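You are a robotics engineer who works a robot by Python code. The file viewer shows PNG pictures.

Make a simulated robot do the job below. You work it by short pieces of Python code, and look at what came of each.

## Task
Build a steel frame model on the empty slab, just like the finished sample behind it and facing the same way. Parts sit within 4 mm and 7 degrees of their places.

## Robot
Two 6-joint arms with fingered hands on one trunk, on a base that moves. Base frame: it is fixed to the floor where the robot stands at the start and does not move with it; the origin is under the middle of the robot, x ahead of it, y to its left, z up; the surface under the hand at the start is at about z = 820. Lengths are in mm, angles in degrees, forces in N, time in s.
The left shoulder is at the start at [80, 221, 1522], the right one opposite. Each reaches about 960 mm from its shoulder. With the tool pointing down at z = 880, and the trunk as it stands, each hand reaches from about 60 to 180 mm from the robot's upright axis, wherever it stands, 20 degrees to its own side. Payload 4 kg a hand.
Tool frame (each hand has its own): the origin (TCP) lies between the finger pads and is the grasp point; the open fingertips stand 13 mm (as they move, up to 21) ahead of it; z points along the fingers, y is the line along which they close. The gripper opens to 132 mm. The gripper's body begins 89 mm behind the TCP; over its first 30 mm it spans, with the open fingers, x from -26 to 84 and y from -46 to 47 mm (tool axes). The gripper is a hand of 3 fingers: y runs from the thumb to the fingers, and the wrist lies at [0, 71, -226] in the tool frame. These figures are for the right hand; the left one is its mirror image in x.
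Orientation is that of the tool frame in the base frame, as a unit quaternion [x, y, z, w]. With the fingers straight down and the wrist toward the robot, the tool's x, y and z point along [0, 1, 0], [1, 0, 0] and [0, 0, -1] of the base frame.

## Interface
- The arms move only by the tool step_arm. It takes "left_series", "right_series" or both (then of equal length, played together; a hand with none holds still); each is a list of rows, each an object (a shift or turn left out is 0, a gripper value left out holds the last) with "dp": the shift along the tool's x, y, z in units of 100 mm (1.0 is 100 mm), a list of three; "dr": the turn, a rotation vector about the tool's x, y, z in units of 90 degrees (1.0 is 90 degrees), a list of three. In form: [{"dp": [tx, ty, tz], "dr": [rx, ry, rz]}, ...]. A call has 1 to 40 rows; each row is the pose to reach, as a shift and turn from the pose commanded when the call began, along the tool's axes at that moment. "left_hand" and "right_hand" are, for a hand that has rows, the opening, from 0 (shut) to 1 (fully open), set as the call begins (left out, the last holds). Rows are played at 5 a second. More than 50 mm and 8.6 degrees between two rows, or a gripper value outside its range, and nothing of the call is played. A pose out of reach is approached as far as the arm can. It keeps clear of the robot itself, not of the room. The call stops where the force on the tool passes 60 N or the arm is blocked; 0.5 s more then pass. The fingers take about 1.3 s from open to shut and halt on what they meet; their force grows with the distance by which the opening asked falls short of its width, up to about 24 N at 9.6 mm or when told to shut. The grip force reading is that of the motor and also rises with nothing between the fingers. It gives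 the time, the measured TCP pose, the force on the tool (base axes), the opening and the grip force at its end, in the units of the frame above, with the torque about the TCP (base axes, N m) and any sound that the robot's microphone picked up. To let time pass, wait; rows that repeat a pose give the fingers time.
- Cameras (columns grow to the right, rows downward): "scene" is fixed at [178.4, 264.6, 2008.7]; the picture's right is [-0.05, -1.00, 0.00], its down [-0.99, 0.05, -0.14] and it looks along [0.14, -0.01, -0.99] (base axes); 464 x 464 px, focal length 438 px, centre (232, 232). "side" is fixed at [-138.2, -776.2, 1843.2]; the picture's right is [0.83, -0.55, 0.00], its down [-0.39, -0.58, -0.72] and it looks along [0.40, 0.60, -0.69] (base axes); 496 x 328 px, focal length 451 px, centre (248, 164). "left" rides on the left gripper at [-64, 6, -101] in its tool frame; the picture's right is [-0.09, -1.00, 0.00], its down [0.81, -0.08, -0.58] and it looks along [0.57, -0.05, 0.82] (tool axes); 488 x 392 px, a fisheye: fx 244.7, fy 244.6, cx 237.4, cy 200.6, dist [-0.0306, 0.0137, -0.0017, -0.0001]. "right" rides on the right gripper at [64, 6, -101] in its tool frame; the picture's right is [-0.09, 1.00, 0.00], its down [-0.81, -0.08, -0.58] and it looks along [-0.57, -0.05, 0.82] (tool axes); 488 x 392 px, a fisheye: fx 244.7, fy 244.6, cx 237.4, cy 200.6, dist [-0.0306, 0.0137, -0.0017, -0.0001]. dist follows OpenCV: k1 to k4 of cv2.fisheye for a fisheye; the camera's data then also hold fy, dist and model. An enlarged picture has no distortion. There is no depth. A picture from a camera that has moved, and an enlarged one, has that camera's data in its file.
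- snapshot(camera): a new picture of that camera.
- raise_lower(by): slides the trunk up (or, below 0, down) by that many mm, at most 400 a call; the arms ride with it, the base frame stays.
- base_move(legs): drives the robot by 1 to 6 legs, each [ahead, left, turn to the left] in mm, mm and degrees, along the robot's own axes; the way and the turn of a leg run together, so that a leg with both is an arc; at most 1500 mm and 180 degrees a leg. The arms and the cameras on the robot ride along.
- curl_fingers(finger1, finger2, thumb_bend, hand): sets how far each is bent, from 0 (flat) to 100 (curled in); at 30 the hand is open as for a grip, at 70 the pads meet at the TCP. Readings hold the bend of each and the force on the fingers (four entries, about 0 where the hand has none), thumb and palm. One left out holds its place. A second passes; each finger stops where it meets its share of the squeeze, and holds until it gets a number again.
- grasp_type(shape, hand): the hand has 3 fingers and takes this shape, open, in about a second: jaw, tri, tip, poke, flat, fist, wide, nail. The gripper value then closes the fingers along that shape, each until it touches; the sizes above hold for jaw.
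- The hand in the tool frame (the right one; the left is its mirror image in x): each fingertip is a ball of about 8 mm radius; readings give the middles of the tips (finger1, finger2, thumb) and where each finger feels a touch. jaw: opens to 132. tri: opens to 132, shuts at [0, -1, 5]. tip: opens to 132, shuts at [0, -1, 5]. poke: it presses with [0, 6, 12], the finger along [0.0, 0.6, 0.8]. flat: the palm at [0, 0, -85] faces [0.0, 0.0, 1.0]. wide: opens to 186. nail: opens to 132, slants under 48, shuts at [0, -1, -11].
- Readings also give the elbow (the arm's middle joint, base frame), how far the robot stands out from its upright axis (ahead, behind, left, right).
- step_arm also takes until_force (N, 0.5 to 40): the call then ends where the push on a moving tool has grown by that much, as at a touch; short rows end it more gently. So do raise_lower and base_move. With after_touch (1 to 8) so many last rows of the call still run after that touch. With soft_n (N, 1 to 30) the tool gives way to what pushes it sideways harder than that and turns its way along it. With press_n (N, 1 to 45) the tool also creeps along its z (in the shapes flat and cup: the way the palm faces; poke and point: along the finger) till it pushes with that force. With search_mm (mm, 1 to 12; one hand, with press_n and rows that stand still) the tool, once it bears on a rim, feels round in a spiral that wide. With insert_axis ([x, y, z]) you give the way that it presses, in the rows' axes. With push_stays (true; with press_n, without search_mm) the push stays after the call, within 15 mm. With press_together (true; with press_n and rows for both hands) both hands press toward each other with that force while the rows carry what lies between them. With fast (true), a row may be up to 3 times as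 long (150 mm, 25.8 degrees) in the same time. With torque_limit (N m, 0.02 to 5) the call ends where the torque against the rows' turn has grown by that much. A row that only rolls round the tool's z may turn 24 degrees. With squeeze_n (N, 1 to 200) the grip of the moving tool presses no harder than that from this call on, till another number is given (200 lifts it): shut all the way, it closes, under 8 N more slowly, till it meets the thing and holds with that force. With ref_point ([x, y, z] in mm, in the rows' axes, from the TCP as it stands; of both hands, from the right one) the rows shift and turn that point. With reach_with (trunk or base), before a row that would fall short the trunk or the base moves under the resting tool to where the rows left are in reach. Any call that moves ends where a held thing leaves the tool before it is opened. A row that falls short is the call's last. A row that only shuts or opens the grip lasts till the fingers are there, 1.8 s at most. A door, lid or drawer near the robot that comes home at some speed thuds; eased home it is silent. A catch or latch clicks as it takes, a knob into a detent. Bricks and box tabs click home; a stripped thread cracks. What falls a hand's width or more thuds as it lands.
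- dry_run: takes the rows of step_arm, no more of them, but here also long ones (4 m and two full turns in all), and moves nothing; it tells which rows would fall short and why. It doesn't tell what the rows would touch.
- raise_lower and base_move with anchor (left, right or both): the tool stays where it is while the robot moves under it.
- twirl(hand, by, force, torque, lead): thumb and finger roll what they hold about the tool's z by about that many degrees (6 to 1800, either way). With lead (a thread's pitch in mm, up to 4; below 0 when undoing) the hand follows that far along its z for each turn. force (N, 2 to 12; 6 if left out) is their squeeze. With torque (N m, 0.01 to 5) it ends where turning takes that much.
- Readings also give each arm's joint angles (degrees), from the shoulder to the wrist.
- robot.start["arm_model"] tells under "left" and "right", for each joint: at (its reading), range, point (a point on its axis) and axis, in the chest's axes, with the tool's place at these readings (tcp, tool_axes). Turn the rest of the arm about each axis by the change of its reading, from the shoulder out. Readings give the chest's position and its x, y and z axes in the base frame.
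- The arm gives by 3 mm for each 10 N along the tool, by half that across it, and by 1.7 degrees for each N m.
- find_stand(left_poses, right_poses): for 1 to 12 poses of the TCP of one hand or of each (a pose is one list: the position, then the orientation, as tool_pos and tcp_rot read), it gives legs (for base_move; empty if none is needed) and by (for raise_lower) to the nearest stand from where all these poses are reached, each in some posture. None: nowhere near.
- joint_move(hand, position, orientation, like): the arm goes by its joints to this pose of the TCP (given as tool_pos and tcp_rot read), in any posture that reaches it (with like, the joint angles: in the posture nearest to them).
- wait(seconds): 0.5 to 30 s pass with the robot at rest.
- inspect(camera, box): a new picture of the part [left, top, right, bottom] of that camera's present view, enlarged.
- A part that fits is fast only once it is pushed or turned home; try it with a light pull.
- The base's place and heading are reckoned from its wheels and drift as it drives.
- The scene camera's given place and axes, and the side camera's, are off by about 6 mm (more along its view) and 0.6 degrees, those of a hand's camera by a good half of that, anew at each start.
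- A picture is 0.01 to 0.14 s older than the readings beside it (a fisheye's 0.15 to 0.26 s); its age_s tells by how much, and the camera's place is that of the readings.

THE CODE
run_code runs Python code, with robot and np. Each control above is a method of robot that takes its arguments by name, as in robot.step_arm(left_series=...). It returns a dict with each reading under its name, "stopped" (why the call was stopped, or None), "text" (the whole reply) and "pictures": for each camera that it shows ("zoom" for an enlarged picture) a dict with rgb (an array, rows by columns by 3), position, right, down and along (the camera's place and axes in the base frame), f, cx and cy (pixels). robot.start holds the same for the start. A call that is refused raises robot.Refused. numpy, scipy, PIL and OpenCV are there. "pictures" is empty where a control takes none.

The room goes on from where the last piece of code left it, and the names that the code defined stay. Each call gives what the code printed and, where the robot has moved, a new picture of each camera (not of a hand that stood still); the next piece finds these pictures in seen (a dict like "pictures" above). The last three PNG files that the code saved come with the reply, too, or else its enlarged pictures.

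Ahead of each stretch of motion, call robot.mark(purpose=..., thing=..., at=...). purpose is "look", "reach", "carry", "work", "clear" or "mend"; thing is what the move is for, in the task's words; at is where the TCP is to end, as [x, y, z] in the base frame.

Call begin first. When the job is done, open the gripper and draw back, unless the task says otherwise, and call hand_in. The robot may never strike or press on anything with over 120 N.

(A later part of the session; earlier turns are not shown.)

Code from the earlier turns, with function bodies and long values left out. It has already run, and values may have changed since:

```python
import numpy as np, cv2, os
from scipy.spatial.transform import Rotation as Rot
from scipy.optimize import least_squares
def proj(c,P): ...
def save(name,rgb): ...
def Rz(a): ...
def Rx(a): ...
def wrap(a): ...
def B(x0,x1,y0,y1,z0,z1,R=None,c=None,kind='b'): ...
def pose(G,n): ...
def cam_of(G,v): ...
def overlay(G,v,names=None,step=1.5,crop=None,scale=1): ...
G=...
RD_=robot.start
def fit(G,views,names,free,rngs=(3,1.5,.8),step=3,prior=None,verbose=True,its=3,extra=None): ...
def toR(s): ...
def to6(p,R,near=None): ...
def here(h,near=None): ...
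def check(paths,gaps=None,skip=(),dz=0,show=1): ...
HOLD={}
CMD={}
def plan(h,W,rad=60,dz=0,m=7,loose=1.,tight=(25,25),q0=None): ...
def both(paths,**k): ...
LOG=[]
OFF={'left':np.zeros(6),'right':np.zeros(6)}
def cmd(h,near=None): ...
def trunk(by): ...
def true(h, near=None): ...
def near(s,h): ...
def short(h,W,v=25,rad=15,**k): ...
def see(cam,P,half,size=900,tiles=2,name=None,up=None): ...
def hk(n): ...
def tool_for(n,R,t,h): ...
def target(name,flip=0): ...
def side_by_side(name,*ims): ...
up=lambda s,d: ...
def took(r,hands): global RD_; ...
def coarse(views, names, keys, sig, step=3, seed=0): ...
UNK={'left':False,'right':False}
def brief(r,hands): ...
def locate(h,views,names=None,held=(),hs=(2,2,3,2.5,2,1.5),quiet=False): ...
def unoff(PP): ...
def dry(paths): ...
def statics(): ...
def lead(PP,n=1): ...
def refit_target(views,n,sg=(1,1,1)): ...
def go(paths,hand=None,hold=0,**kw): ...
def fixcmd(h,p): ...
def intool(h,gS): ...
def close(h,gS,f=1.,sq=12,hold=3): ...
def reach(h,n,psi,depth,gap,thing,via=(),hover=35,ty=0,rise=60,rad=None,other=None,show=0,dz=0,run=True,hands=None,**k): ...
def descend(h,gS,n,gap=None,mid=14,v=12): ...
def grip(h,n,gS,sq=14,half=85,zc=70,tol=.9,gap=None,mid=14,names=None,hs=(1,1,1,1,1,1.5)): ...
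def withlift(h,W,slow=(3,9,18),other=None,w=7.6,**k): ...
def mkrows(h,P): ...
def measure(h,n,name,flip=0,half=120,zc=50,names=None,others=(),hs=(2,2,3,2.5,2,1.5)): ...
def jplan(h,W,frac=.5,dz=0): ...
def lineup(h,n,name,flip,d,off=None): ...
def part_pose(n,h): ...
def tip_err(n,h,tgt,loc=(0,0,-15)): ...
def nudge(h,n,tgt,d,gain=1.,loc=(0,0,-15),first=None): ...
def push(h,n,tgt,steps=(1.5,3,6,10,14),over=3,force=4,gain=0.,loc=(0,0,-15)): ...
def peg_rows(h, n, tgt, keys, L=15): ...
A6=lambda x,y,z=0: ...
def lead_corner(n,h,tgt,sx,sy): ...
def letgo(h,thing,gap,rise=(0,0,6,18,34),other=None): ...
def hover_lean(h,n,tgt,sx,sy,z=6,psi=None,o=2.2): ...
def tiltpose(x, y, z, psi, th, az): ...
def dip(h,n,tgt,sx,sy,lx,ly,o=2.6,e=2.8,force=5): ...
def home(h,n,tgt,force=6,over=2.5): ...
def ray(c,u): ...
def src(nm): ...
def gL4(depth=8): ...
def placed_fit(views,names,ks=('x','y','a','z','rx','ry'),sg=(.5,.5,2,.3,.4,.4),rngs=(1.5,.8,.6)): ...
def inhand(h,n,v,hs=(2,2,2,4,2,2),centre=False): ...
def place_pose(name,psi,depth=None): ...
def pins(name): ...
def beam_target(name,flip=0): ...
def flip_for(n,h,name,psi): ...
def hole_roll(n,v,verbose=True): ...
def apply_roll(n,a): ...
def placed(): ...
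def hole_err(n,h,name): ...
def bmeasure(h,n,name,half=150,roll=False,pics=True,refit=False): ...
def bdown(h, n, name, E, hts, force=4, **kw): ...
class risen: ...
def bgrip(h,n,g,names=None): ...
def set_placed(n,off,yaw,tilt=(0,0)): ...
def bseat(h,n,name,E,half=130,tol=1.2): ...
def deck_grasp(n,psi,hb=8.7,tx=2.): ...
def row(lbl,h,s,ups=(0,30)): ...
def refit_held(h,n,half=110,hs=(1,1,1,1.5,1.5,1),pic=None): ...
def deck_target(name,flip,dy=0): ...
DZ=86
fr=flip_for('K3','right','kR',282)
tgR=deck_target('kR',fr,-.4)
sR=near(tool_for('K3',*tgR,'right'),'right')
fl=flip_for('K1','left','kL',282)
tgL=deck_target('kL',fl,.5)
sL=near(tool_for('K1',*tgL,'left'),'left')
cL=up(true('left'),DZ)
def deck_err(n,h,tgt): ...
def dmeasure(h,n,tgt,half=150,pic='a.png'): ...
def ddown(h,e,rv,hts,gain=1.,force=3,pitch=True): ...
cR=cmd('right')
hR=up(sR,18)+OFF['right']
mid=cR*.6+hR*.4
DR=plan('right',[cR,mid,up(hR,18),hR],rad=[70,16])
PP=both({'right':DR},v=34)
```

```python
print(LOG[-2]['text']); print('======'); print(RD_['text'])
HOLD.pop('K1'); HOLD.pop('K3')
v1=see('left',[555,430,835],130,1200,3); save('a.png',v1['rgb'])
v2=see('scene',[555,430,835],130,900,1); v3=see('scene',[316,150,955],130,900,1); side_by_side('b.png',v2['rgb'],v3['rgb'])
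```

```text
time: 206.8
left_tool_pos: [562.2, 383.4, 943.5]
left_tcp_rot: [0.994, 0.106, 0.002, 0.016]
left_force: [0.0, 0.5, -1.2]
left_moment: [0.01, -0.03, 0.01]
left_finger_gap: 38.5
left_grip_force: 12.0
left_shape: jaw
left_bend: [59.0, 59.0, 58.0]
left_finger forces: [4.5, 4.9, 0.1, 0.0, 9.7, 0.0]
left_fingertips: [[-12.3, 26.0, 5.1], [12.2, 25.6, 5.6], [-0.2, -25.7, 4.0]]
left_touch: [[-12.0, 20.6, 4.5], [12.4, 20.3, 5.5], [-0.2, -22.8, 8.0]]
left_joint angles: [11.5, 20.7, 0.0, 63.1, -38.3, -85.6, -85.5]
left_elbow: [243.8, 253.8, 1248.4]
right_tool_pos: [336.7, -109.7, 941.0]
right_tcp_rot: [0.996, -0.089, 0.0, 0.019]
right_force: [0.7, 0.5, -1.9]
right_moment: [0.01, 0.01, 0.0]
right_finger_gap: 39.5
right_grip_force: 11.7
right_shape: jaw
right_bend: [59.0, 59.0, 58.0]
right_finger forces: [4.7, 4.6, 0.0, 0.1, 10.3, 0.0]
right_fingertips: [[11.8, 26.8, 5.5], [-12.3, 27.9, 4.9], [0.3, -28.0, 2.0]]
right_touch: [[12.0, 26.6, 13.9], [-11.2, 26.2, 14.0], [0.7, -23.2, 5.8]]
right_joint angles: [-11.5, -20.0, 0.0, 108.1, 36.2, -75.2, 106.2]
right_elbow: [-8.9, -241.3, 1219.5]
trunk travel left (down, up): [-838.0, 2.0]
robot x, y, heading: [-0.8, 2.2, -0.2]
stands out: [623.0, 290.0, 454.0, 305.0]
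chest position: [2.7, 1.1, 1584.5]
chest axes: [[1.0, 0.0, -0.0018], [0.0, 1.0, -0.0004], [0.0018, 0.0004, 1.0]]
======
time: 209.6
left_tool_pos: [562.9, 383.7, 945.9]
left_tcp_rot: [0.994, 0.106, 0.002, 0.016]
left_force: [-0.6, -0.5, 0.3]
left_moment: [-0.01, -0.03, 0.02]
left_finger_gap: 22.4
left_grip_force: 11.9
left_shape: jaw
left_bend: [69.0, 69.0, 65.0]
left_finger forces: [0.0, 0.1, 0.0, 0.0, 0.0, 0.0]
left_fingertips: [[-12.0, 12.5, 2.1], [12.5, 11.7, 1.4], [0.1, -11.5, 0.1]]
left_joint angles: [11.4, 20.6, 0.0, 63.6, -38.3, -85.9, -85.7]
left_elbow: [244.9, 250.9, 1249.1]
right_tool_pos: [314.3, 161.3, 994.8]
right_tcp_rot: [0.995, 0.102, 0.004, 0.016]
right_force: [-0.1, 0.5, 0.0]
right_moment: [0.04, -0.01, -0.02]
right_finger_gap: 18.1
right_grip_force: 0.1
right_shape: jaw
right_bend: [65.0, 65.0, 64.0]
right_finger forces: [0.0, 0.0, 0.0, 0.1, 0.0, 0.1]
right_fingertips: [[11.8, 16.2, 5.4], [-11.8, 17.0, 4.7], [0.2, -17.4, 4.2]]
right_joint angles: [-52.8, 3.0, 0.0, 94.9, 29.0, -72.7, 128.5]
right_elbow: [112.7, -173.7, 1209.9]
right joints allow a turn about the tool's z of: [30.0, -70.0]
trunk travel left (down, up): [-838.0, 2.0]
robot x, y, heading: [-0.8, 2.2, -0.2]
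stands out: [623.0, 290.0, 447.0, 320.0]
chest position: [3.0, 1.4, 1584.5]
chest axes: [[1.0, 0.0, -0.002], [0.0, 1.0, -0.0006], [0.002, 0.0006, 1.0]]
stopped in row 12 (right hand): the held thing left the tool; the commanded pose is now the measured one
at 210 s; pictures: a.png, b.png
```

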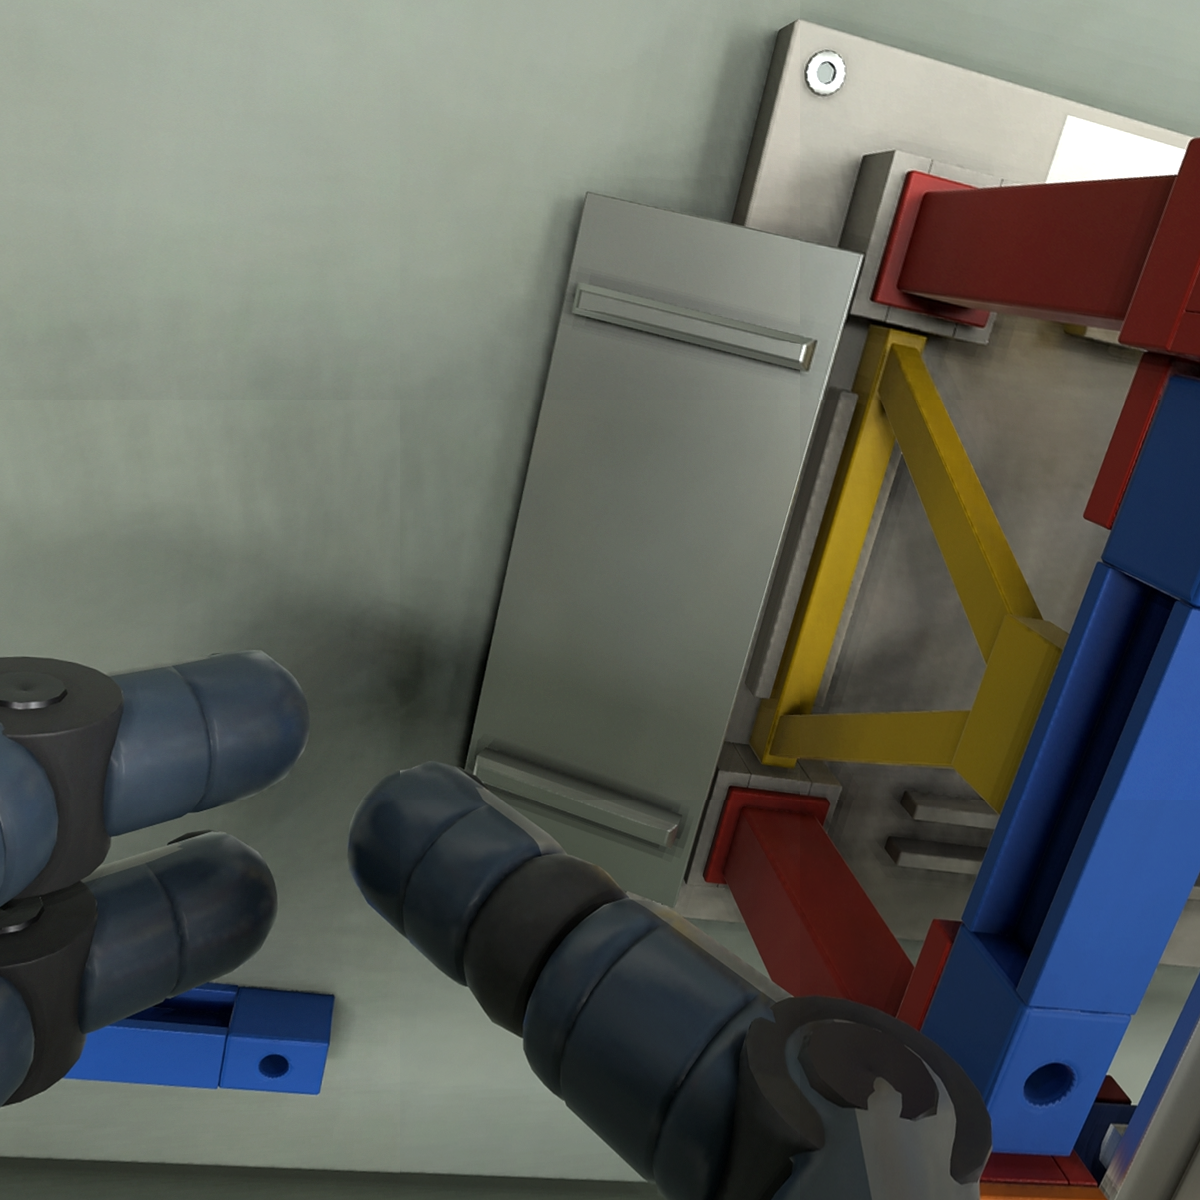

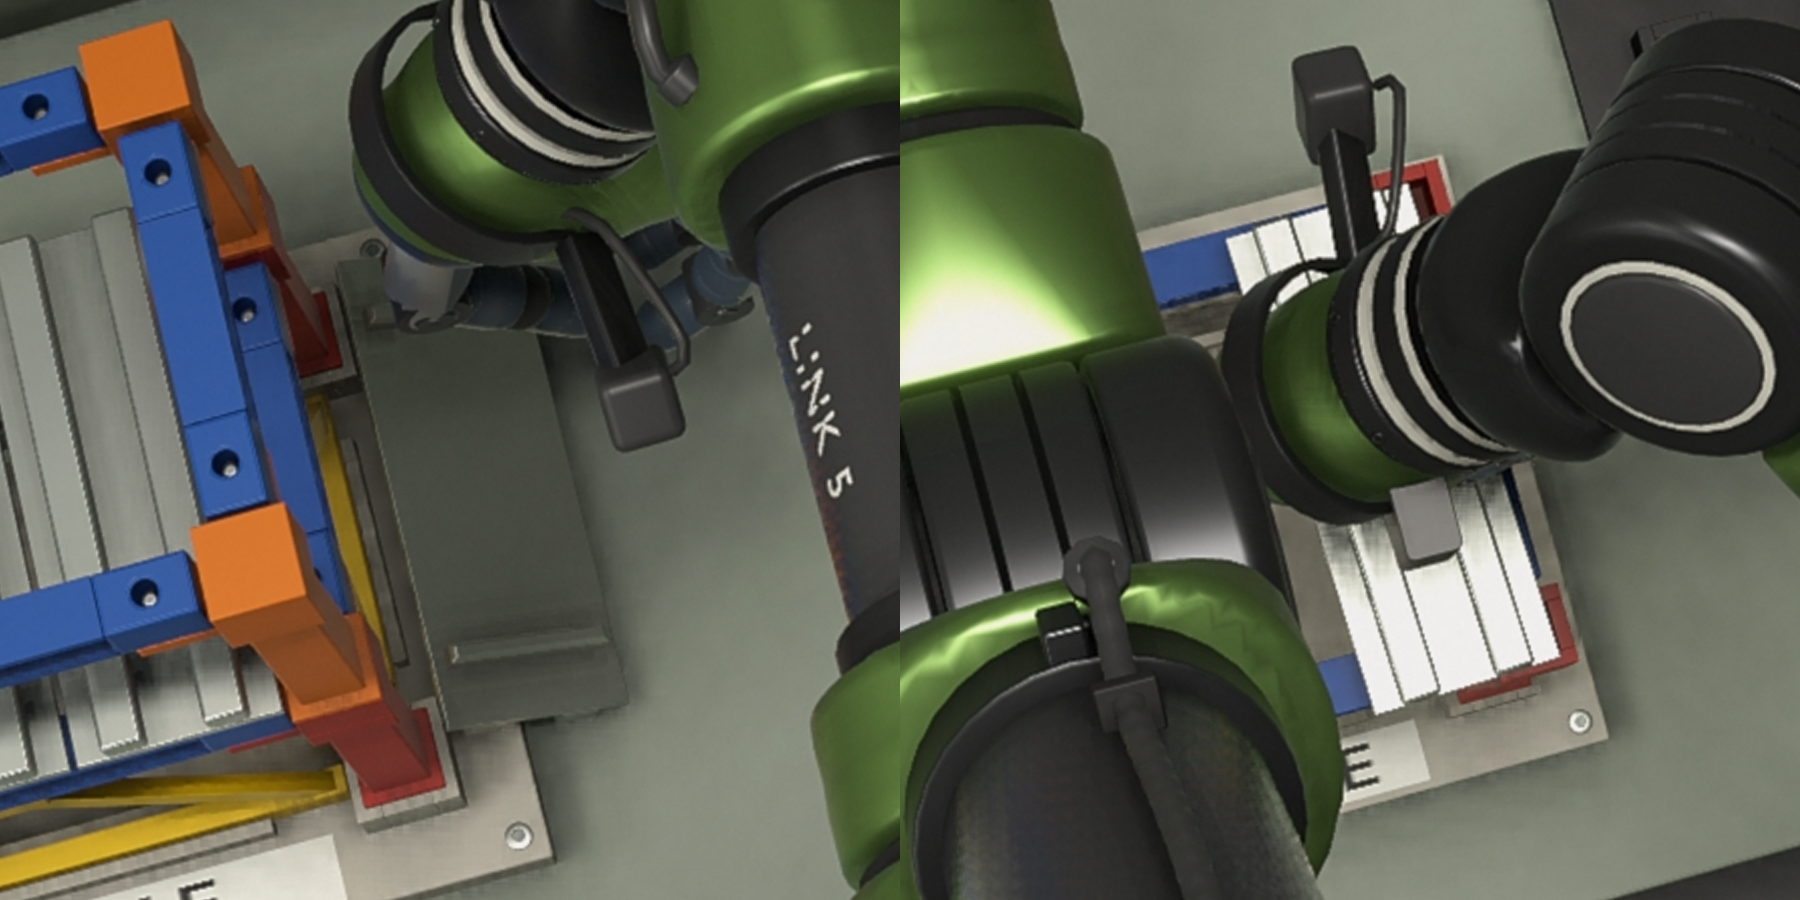

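```python
G.update(kci=49.,kco=54.,kcw=25.)
def m_deck(G):
    l=G['kl'];w=G['kw']
    return [B(-l,l,-w,w,G['k0'],G['k1']),B(-G['krl'],G['krl'],G['kri'],G['kro'],G['k1'],G['k2']),B(-G['krl'],G['krl'],-G['kro'],-G['kri'],G['k1'],G['k2']),
            B(G['kci'],G['kco'],-G['kcw'],G['kcw'],0,G['k0']),B(-G['kco'],-G['kci'],-G['kcw'],G['kcw'],0,G['k0'])]
def setpose(n,R,t):
    a=Rot.from_matrix(R).as_euler('ZYX',degrees=True); G[n+'.a'],G[n+'.ry'],G[n+'.rx']=a; G[n+'.x'],G[n+'.y']=t[:2]; G[n+'.z']=0; G[n+'.z']=t[2]-pose(G,n)[1][2]
def pnp_init(n,v,loc,uv,R0,t0):
    c=cam_of(G,v); loc=np.array(loc,float); uv=np.array(uv,float)
    f=lambda x:(proj(c,loc@(Rot.from_rotvec(x[3:]).as_matrix()@R0).T+t0+x[:3])-uv).ravel()
    s=least_squares(f,np.zeros(6)); print('pnp rms px',np.sqrt((s.fun**2).mean())); setpose(n,Rot.from_rotvec(s.x[3:]).as_matrix()@R0,t0+s.x[:3])
v1=see('left',[555,430,835],130,1200,3); locate('left',[v1],names=['smp','S2','s_rFR','s_rBR','s_1R'])
l,w,k0=G['kl'],G['kw'],G['k0']
# upside down: the panel's +y points to -y'
pnp_init('K1',v1,[(-l,w,k0),(-l,-w,k0),(l,-w,k0),(-54,25,0),(-54,-25,0),(54,-25,0)],[(587,192),(861,255),(675,905),(578,283),(815,338),(672,843)],Rz(12)@Rx(200),np.array([555,440,845.]))
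K6=lambda n:[n+'.'+k for k in('x','y','z','a','rx','ry')]
v2=see('scene',[555,430,835],130,1100,2); v2['caps']=v2['caps']
sd=fit(G,[v1],['K1'],K6('K1')+['kci','kco','kcw'],rngs=(2,1,.6),step=1.5); print(pose(G,'K1')[1],[round(G[k],2) for k in K6('K1')],[round(G[k],2) for k in('kci','kco','kcw')])
vr=see('right',target('kR')[1],150,1300,3)
pnp_init('K3',vr,[(l,w,G['k1']),(l,-w,G['k1']),(-l,w,G['k1']),(-l,19.1,17),(-l,-19.1,17)],[(541,334),(861,283),(655,968),(688,990),(858,979)],Rz(12),target('kR')[1]+[4,-20,4])
sd=fit(G,[vr],['K3'],K6('K3'),rngs=(2,1,.6),step=1.5); R,t=pose(G,'K3'); print('K3 vs kR',Rz(G['slab.a']).T@(t-target('kR')[1]),[round(G[k],2) for k in K6('K3')])
R,t=pose(G,'K1'); Rs,ts=pose(G,'smp'); print('K1 corners in the sample slab frame'); 
for a in(1,-1):
    for b in(1,-1): print(Rs.T@(t+R@[a*l,b*w,7.6]-ts)+[0,0,ts[2]-820])
save('a.png',overlay(G,v1,None,step=4)); save('b.png',overlay(G,vr,None,step=4))
```

```text
fit n 979 median |e| mm 0.116
left true [562.23 382.92 945.8  -77.73   1.78   0.22] corr [-0.48 -1.17 -0.51  0.13 -0.05  0.05] read-true [0.67 0.78 0.1 ] cmd-true [ 2.38  6.75 -2.74  0.26 -0.3  -0.43]
pnp rms px 3.0840635272044423
fit n 400 median |e| mm 0.047
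[545.23 434.63 841.43] [np.float64(545.23), np.float64(434.63), np.float64(21.37), np.float64(11.76), np.float64(-160.82), np.float64(-0.67)] [np.float64(49.62), np.float64(54.35), np.float64(24.53)]
pnp rms px 1.4905019669794168
fit n 567 median |e| mm 0.088
K3 vs kR [ -2.98 -18.4    7.35] [np.float64(316.75), np.float64(147.2), np.float64(130.13), np.float64(14.14), np.float64(-5.2), np.float64(1.54)]
K1 corners in the sample slab frame
[  84.59 -167.16    5.96]
[  84.82 -114.57   24.25]
[ -61.15 -165.94    4.27]
[ -60.92 -113.35   22.55]
at 210 s; pictures: a.png, b.png
```

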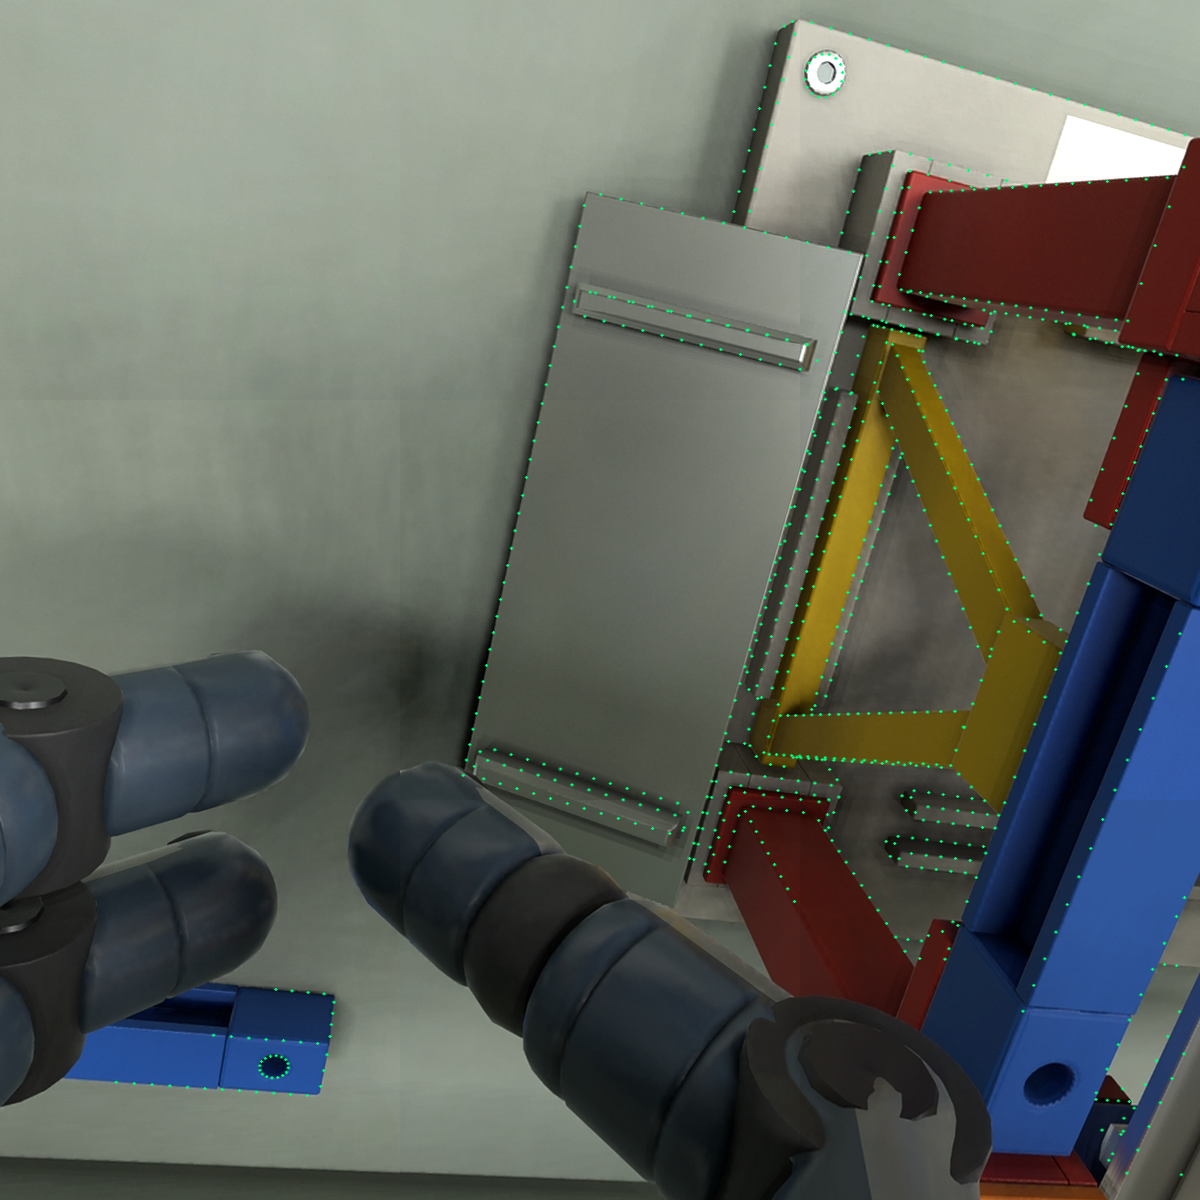

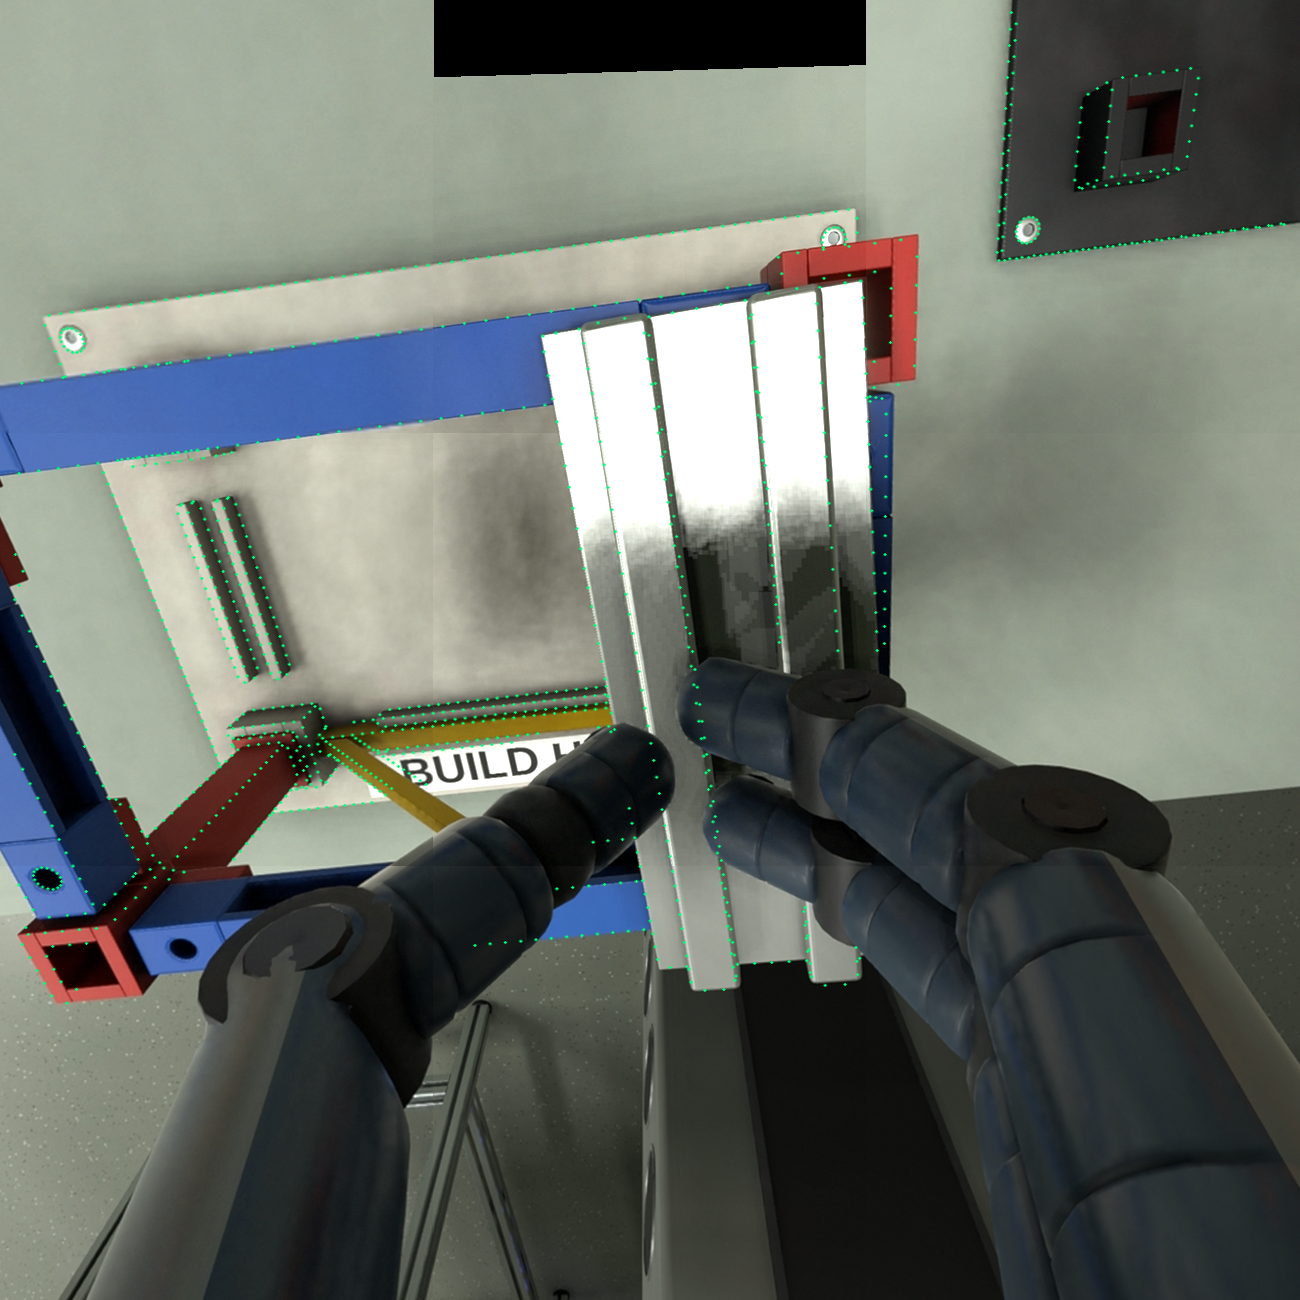

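```python
def rezero(h):
    s=true(h); hs_=here(h,s[3]); CMD[h]=(s[:3].copy(),toR(hs_)); OFF[h]=cmd(h,s[3])-s; UNK[h]=False
rezero('right'); print(OFF['right'])
R,t=pose(G,'K3')
robot.mark(purpose='mend',thing='right deck panel',at=[float(x) for x in t+[0,0,20]])
r=robot.grasp_type(shape='nail',hand='right'); took(r,('right',)); brief(r,('right',))
g=np.r_[t+R@[0,0,G['k1']],0,0,0]; g[3]=cmd('right')[3]+wrap(G['K3.a']+270-cmd('right')[3]); g[2]=990
go({'right':short('right',[g],v=10,w=2)},hand={'right':46/132},hold=4)
print(RD_['text'])
v=see('right',here('right')[:3]+[0,0,-5],60,1200,2); save('a.png',v['rgb'])
```

```text
[ 0.    0.    0.   -0.03  0.08  0.13]
t211.2 right [313.76 162.67 993.68 -78.35   1.93   0.15] F [0.3, 0.4, -0.3] M [-0.02, 0.01, -0.01] gap 131.2 ff [0.0, 0.0, 0.0, 0.0, 0.0, 0.1] tips [[12.4, 69.9, 6.4], [-11.6, 68.2, 8.5], [-1.1, -72.1, 5.0]] q [-52.8, 3.1, 0.0, 94.9, 29.0, -72.8, 128.5] chest [3.9, 1.9, 1585.8]
t213.5 right [317.75 148.66 990.41 -75.85   0.14   0.07] F [0.2, -0.2, -0.1] M [0.03, 0.01, 0.0] gap 50.2 ff [0.0, 0.0, 0.0, 0.1, 0.0, 0.0] tips [[11.3, 30.7, -9.9], [-12.1, 32.7, -8.9], [-0.6, -34.0, -12.1]] q [-50.1, 1.4, 0.0, 95.9, 32.7, -73.6, 123.2] chest [3.9, 1.8, 1585.8]
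time: 213.5
left_tool_pos: [563.0, 384.2, 945.5]
left_tcp_rot: [0.994, 0.106, 0.002, 0.016]
left_force: [0.9, -0.6, 0.3]
left_mean force: [0.01, -0.04, 0.09]
left_moment: [0.01, 0.0, 0.02]
left_finger_gap: 0.0
left_grip_force: 11.5
left_shape: jaw
left_bend: [72.0, 72.0, 71.0]
left_finger forces: [0.1, 0.0, 0.0, 0.0, 0.0, 0.0]
left_fingertips: [[-11.4, 2.0, 4.1], [11.9, 1.9, 4.0], [1.0, -4.2, 2.8]]
left_joint angles: [11.4, 20.6, 0.0, 63.6, -38.3, -85.8, -85.7]
left_elbow: [244.9, 250.9, 1249.1]
right_tool_pos: [315.7, 150.2, 991.4]
right_tcp_rot: [0.992, 0.122, 0.002, -0.001]
right_force: [0.2, -0.2, -0.1]
right_mean force: [-0.05, -0.01, 0.13]
right_moment: [0.03, 0.01, 0.0]
right_finger_gap: 50.2
right_grip_force: 1.8
right_shape: nail
right_bend: [59.0, 58.0, 48.0]
right_finger forces: [0.0, 0.0, 0.0, 0.1, 0.0, 0.0]
right_fingertips: [[11.3, 30.7, -9.9], [-12.1, 32.7, -8.9], [-0.6, -34.0, -12.1]]
right_joint angles: [-50.1, 1.4, 0.0, 95.9, 32.7, -73.6, 123.2]
right_elbow: [109.4, -181.7, 1208.9]
right joints allow a turn about the tool's z of: [40.0, -70.0]
trunk travel left (down, up): [-838.0, 2.0]
robot x, y, heading: [-0.8, 2.2, -0.2]
stands out: [623.0, 290.0, 439.0, 320.0]
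chest position: [3.9, 1.8, 1585.8]
chest axes: [[1.0, 0.0, -0.0021], [0.0, 1.0, -0.0009], [0.0021, 0.0009, 1.0]]
at 214 s; pictures: scene, right, side, a.png
```

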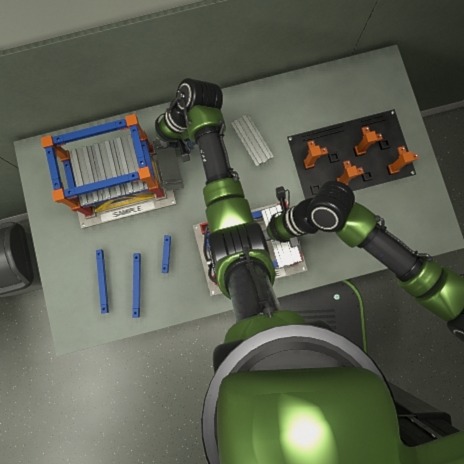

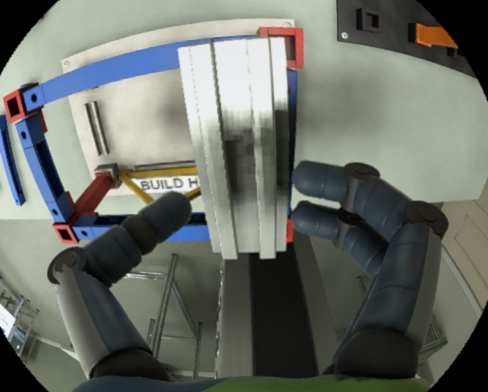

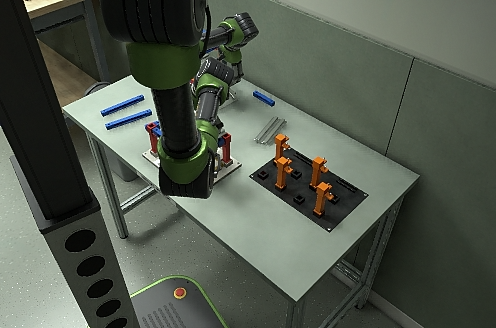

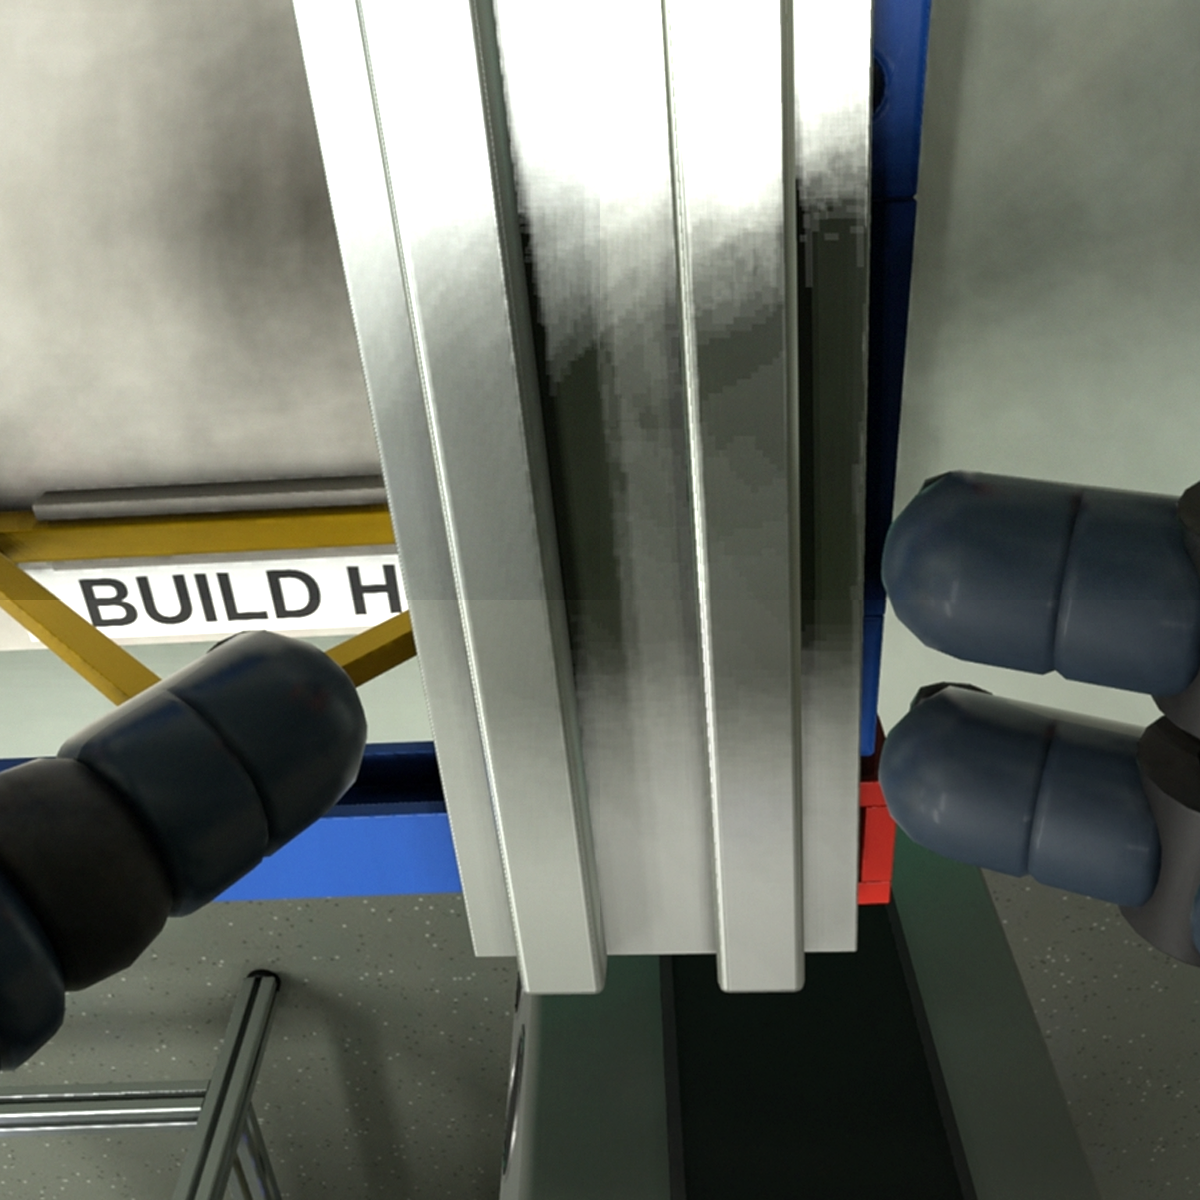

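```python
NAIL={'left':False,'right':True}
def nail_grasp(n,h,rel,tx=2.4,hb=8.1):
    R,t=pose(G,n); Rt=R@toR(np.array([0,0,0,rel,tx,0.])); p=t+R@[0,0,G['k1']+hb]-Rt@[0,0,-10.7]; return to6(p,Rt,cmd(h)[3])
def back(s,d): s=np.array(s,float); s[:3]-=toR(s)[:,2]*d; return s
FR=['slab']+[p for p in placed() if p[2] in 'r1']
vr=see('right',target('kR')[1],150,1300,3); locate('right',[vr],names=FR); fit(G,[vr],['K3'],K6('K3'),rngs=(1,.6),step=1.5); print([round(G[k],2) for k in K6('K3')])
gR=nail_grasp('K3','right',270); print(gR)
go({'right':short('right',[back(gR,20),back(gR,10)],v=8,w=2)},hand={'right':41/132},hold=2)
vr=see('right',target('kR')[1],130,1300,3); locate('right',[vr],names=FR); intool('right',gR); print([l for l in RD_['text'].split('\n') if 'touch' in l])
save('a.png',overlay(G,vr,['K3'],step=4))
```

```text
fit n 1549 median |e| mm 0.149
right true [317.44 149.15 990.78 -75.86  -0.04   0.01] corr [-0.13  0.18  0.29  0.16  0.1  -0.02] read-true [-1.74  1.05  0.62] cmd-true [-0.66 -1.07 -0.78 -0.03  0.13  0.12]
fit n 715 median |e| mm 0.095
[np.float64(316.74), np.float64(147.39), np.float64(130.28), np.float64(14.14), np.float64(-5.21), np.float64(1.49)]
[316.87 147.59 956.99 -75.66   7.61  -1.51]
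t215.5 right [314.48 148.7  965.95 -75.8    7.51  -1.3 ] F [-0.5, -0.2, -0.4] M [0.01, 0.02, -0.01] gap 41.0 ff [0.0, 0.0, 0.0, 0.0, 0.1, 0.1] tips [[12.0, 28.4, -11.4], [-12.2, 27.8, -11.3], [0.7, -29.0, -12.0]] q [-53.3, 4.7, 0.0, 89.3, 26.4, -74.5, 126.8] chest [4.0, 2.0, 1585.8]
fit n 1245 median |e| mm 0.125
right true [315.06 148.61 967.11 -75.75   7.43  -1.48] corr [ 0.89 -0.11  0.97  0.03  0.19  0.03] read-true [-1.16  0.29  0.59] cmd-true [ 1.08 -0.75 -0.99  0.06  0.3   0.08]
tool off by (tool axes) [ -1.77  -0.09 -10.18] [-0.09 -0.17  0.03]
[]
at 216 s; pictures: scene, right, side, a.png
```

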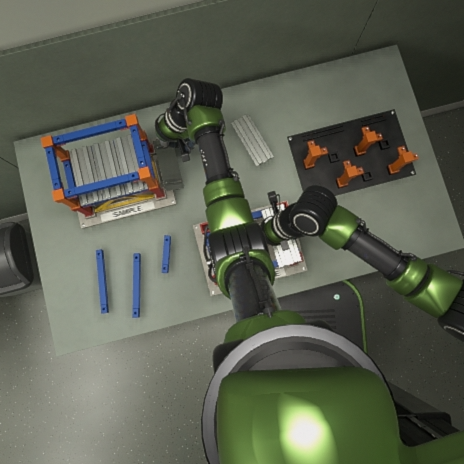

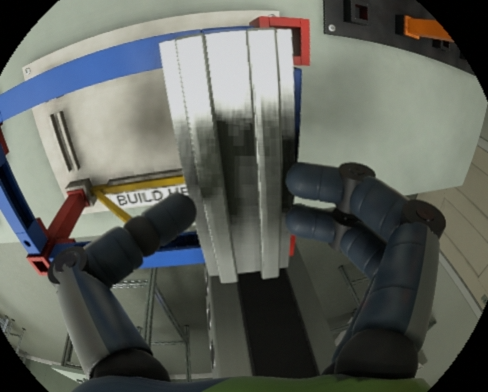

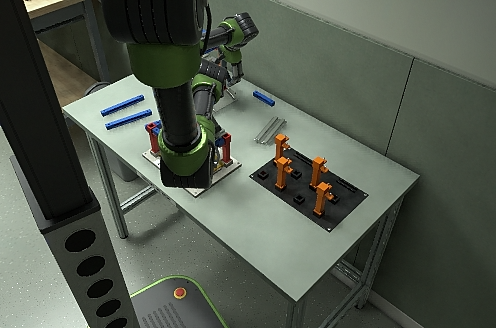

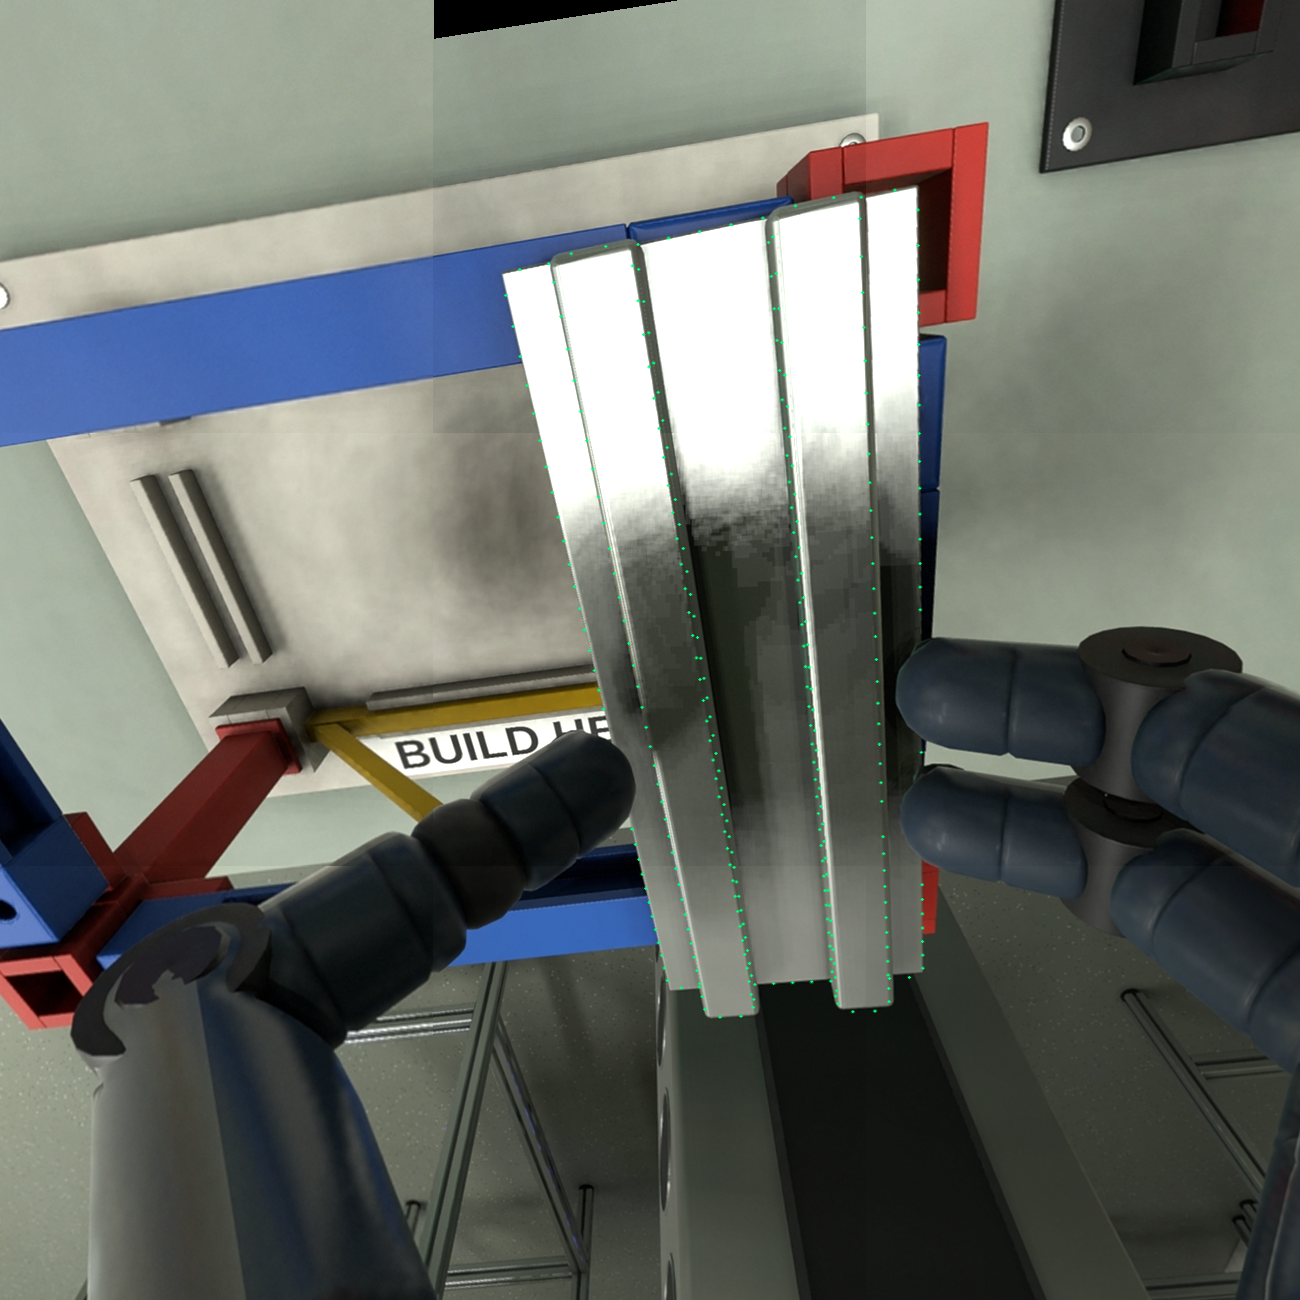

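```python
def nail_grasp(n,h,rel,tx=.7,hb=8.1):
    R,t=pose(G,n); Rt=R@toR(np.array([0,0,0,rel,tx,0.])); p=t+R@[0,0,G['k1']+hb]-Rt@[0,0,-11.7]; return to6(p,Rt,cmd(h)[3])
def touch(): print([l for l in RD_['text'].split('\n') if '_touch' in l])
gR=nail_grasp('K3','right',270)
go({'right':np.array([back(gR,d)+OFF['right'] for d in(6,3,1,-1,-3)])},until_force=2.5); touch()
vr=see('right',target('kR')[1],130,1300,3); locate('right',[vr],names=FR); fit(G,[vr],['K3'],K6('K3'),rngs=(1.5,1,.6),step=1.5); print([round(G[k],2) for k in K6('K3')]); intool('right',nail_grasp('K3','right',270))
save('a.png',overlay(G,vr,['K3'],step=4))
```

```text
t217.1 right [317.96 147.97 957.11 -75.86   6.22  -1.21] F [0.0, -0.1, 0.6] M [-0.01, 0.01, -0.02] gap 41.1 ff [0.0, 0.3, 0.1, 0.1, 0.4, 0.0] tips [[12.0, 28.4, -11.4], [-12.2, 27.8, -11.3], [0.7, -29.0, -12.0]] q [-52.3, 4.3, 0.0, 88.0, 27.9, -72.6, 124.7] chest [4.0, 2.0, 1585.8]
  >> stopped in row 5 (right hand): the force on the tool changed by as much as was asked; the commanded pose now lies on the row's line, as far along as the tool got []
['right_touch: [-, [-15.9, 24.1, -1.8], [-0.1, -28.5, -4.5]]']
fit n 1252 median |e| mm 0.134
right true [318.1  147.57 957.2  -75.79   6.12  -1.33] corr [ 0.35 -0.44 -0.04  0.07  0.14  0.06] read-true [-0.9   0.93 -0.2 ] cmd-true [-0.22 -0.41 -1.04  0.14  0.09 -0.09]
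fit n 742 median |e| mm 0.107
[np.float64(316.64), np.float64(147.27), np.float64(130.26), np.float64(14.11), np.float64(-6.8), np.float64(2.3)]
tool off by (tool axes) [ 1.21  0.75 -1.24] [-0.19 -1.38  0.99]
at 217 s; pictures: scene, right, side, a.png
```

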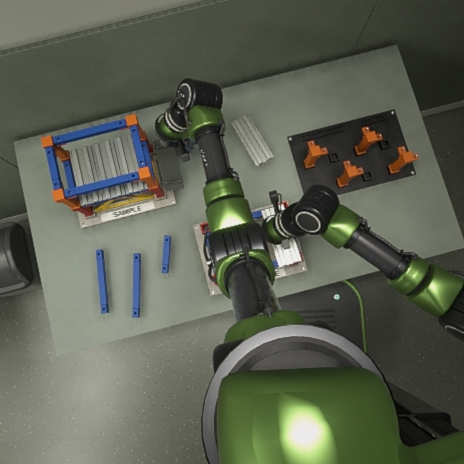

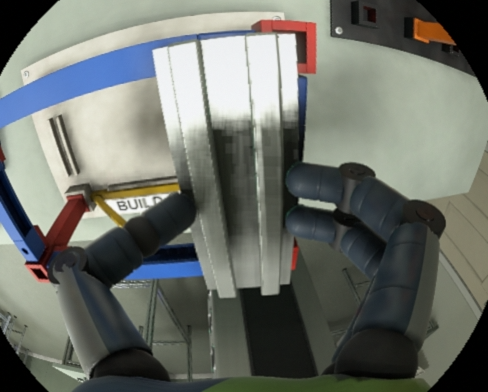

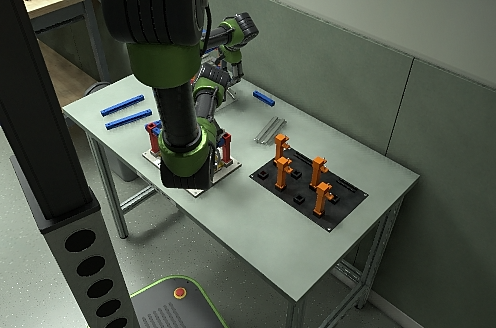

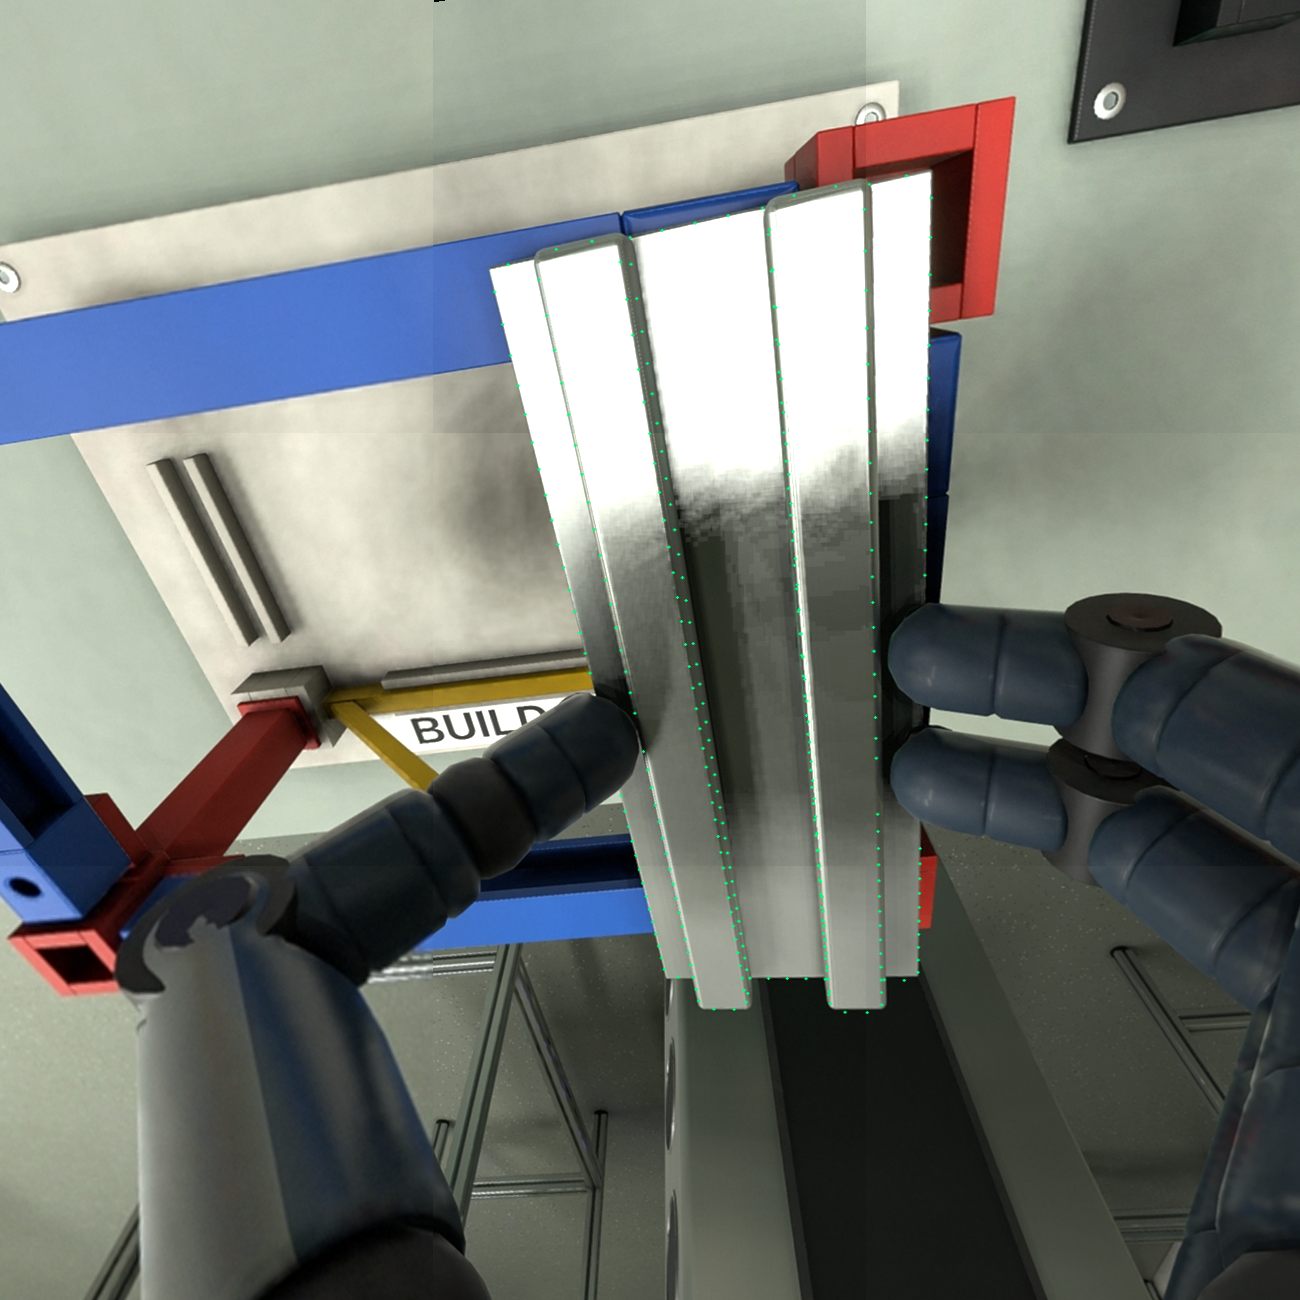

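```python
go({'right':cmd('right')[None]},hand={'right':0},hold=4,squeeze_n=6,press_n=3); touch()
vr=see('right',target('kR')[1],130,1300,3); locate('right',[vr],names=FR); fit(G,[vr],['K3'],K6('K3'),rngs=(1.5,1,.6),step=1.5); print([round(G[k],2) for k in K6('K3')]); intool('right',nail_grasp('K3','right',270))
save('a.png',overlay(G,vr,['K3'],step=4))
```

```text
t218.7 right [317.17 148.04 958.75 -75.9    6.27  -1.15] F [0.7, 2.0, 2.0] M [0.0, 0.03, -0.03] gap 37.7 ff [2.4, 4.4, 0.0, 0.0, 7.4, 0.1] tips [[11.8, 25.7, -10.4], [-12.0, 25.8, -11.1], [-0.3, -28.2, -12.1]] q [-52.3, 4.2, 0.0, 88.1, 28.0, -72.6, 124.6] chest [3.8, 2.2, 1585.8]
['right_touch: [[10.9, 20.4, -10.0], [-13.3, 21.0, -8.6], [0.9, -27.4, -1.6]]']
fit n 1237 median |e| mm 0.143
right true [317.78 147.44 957.59 -75.75   6.13  -1.38] corr [ 1.   -0.61 -1.41  0.09  0.25  0.12] read-true [-0.18  1.06 -0.19] cmd-true [ 0.09 -0.27 -1.04  0.1   0.08 -0.04]
fit n 739 median |e| mm 0.109
[np.float64(316.66), np.float64(146.52), np.float64(130.34), np.float64(14.24), np.float64(-6.7), np.float64(2.3)]
tool off by (tool axes) [ 1.02  0.11 -1.63] [-0.29 -1.26  0.94]
at 219 s; pictures: scene, right, side, a.png
```

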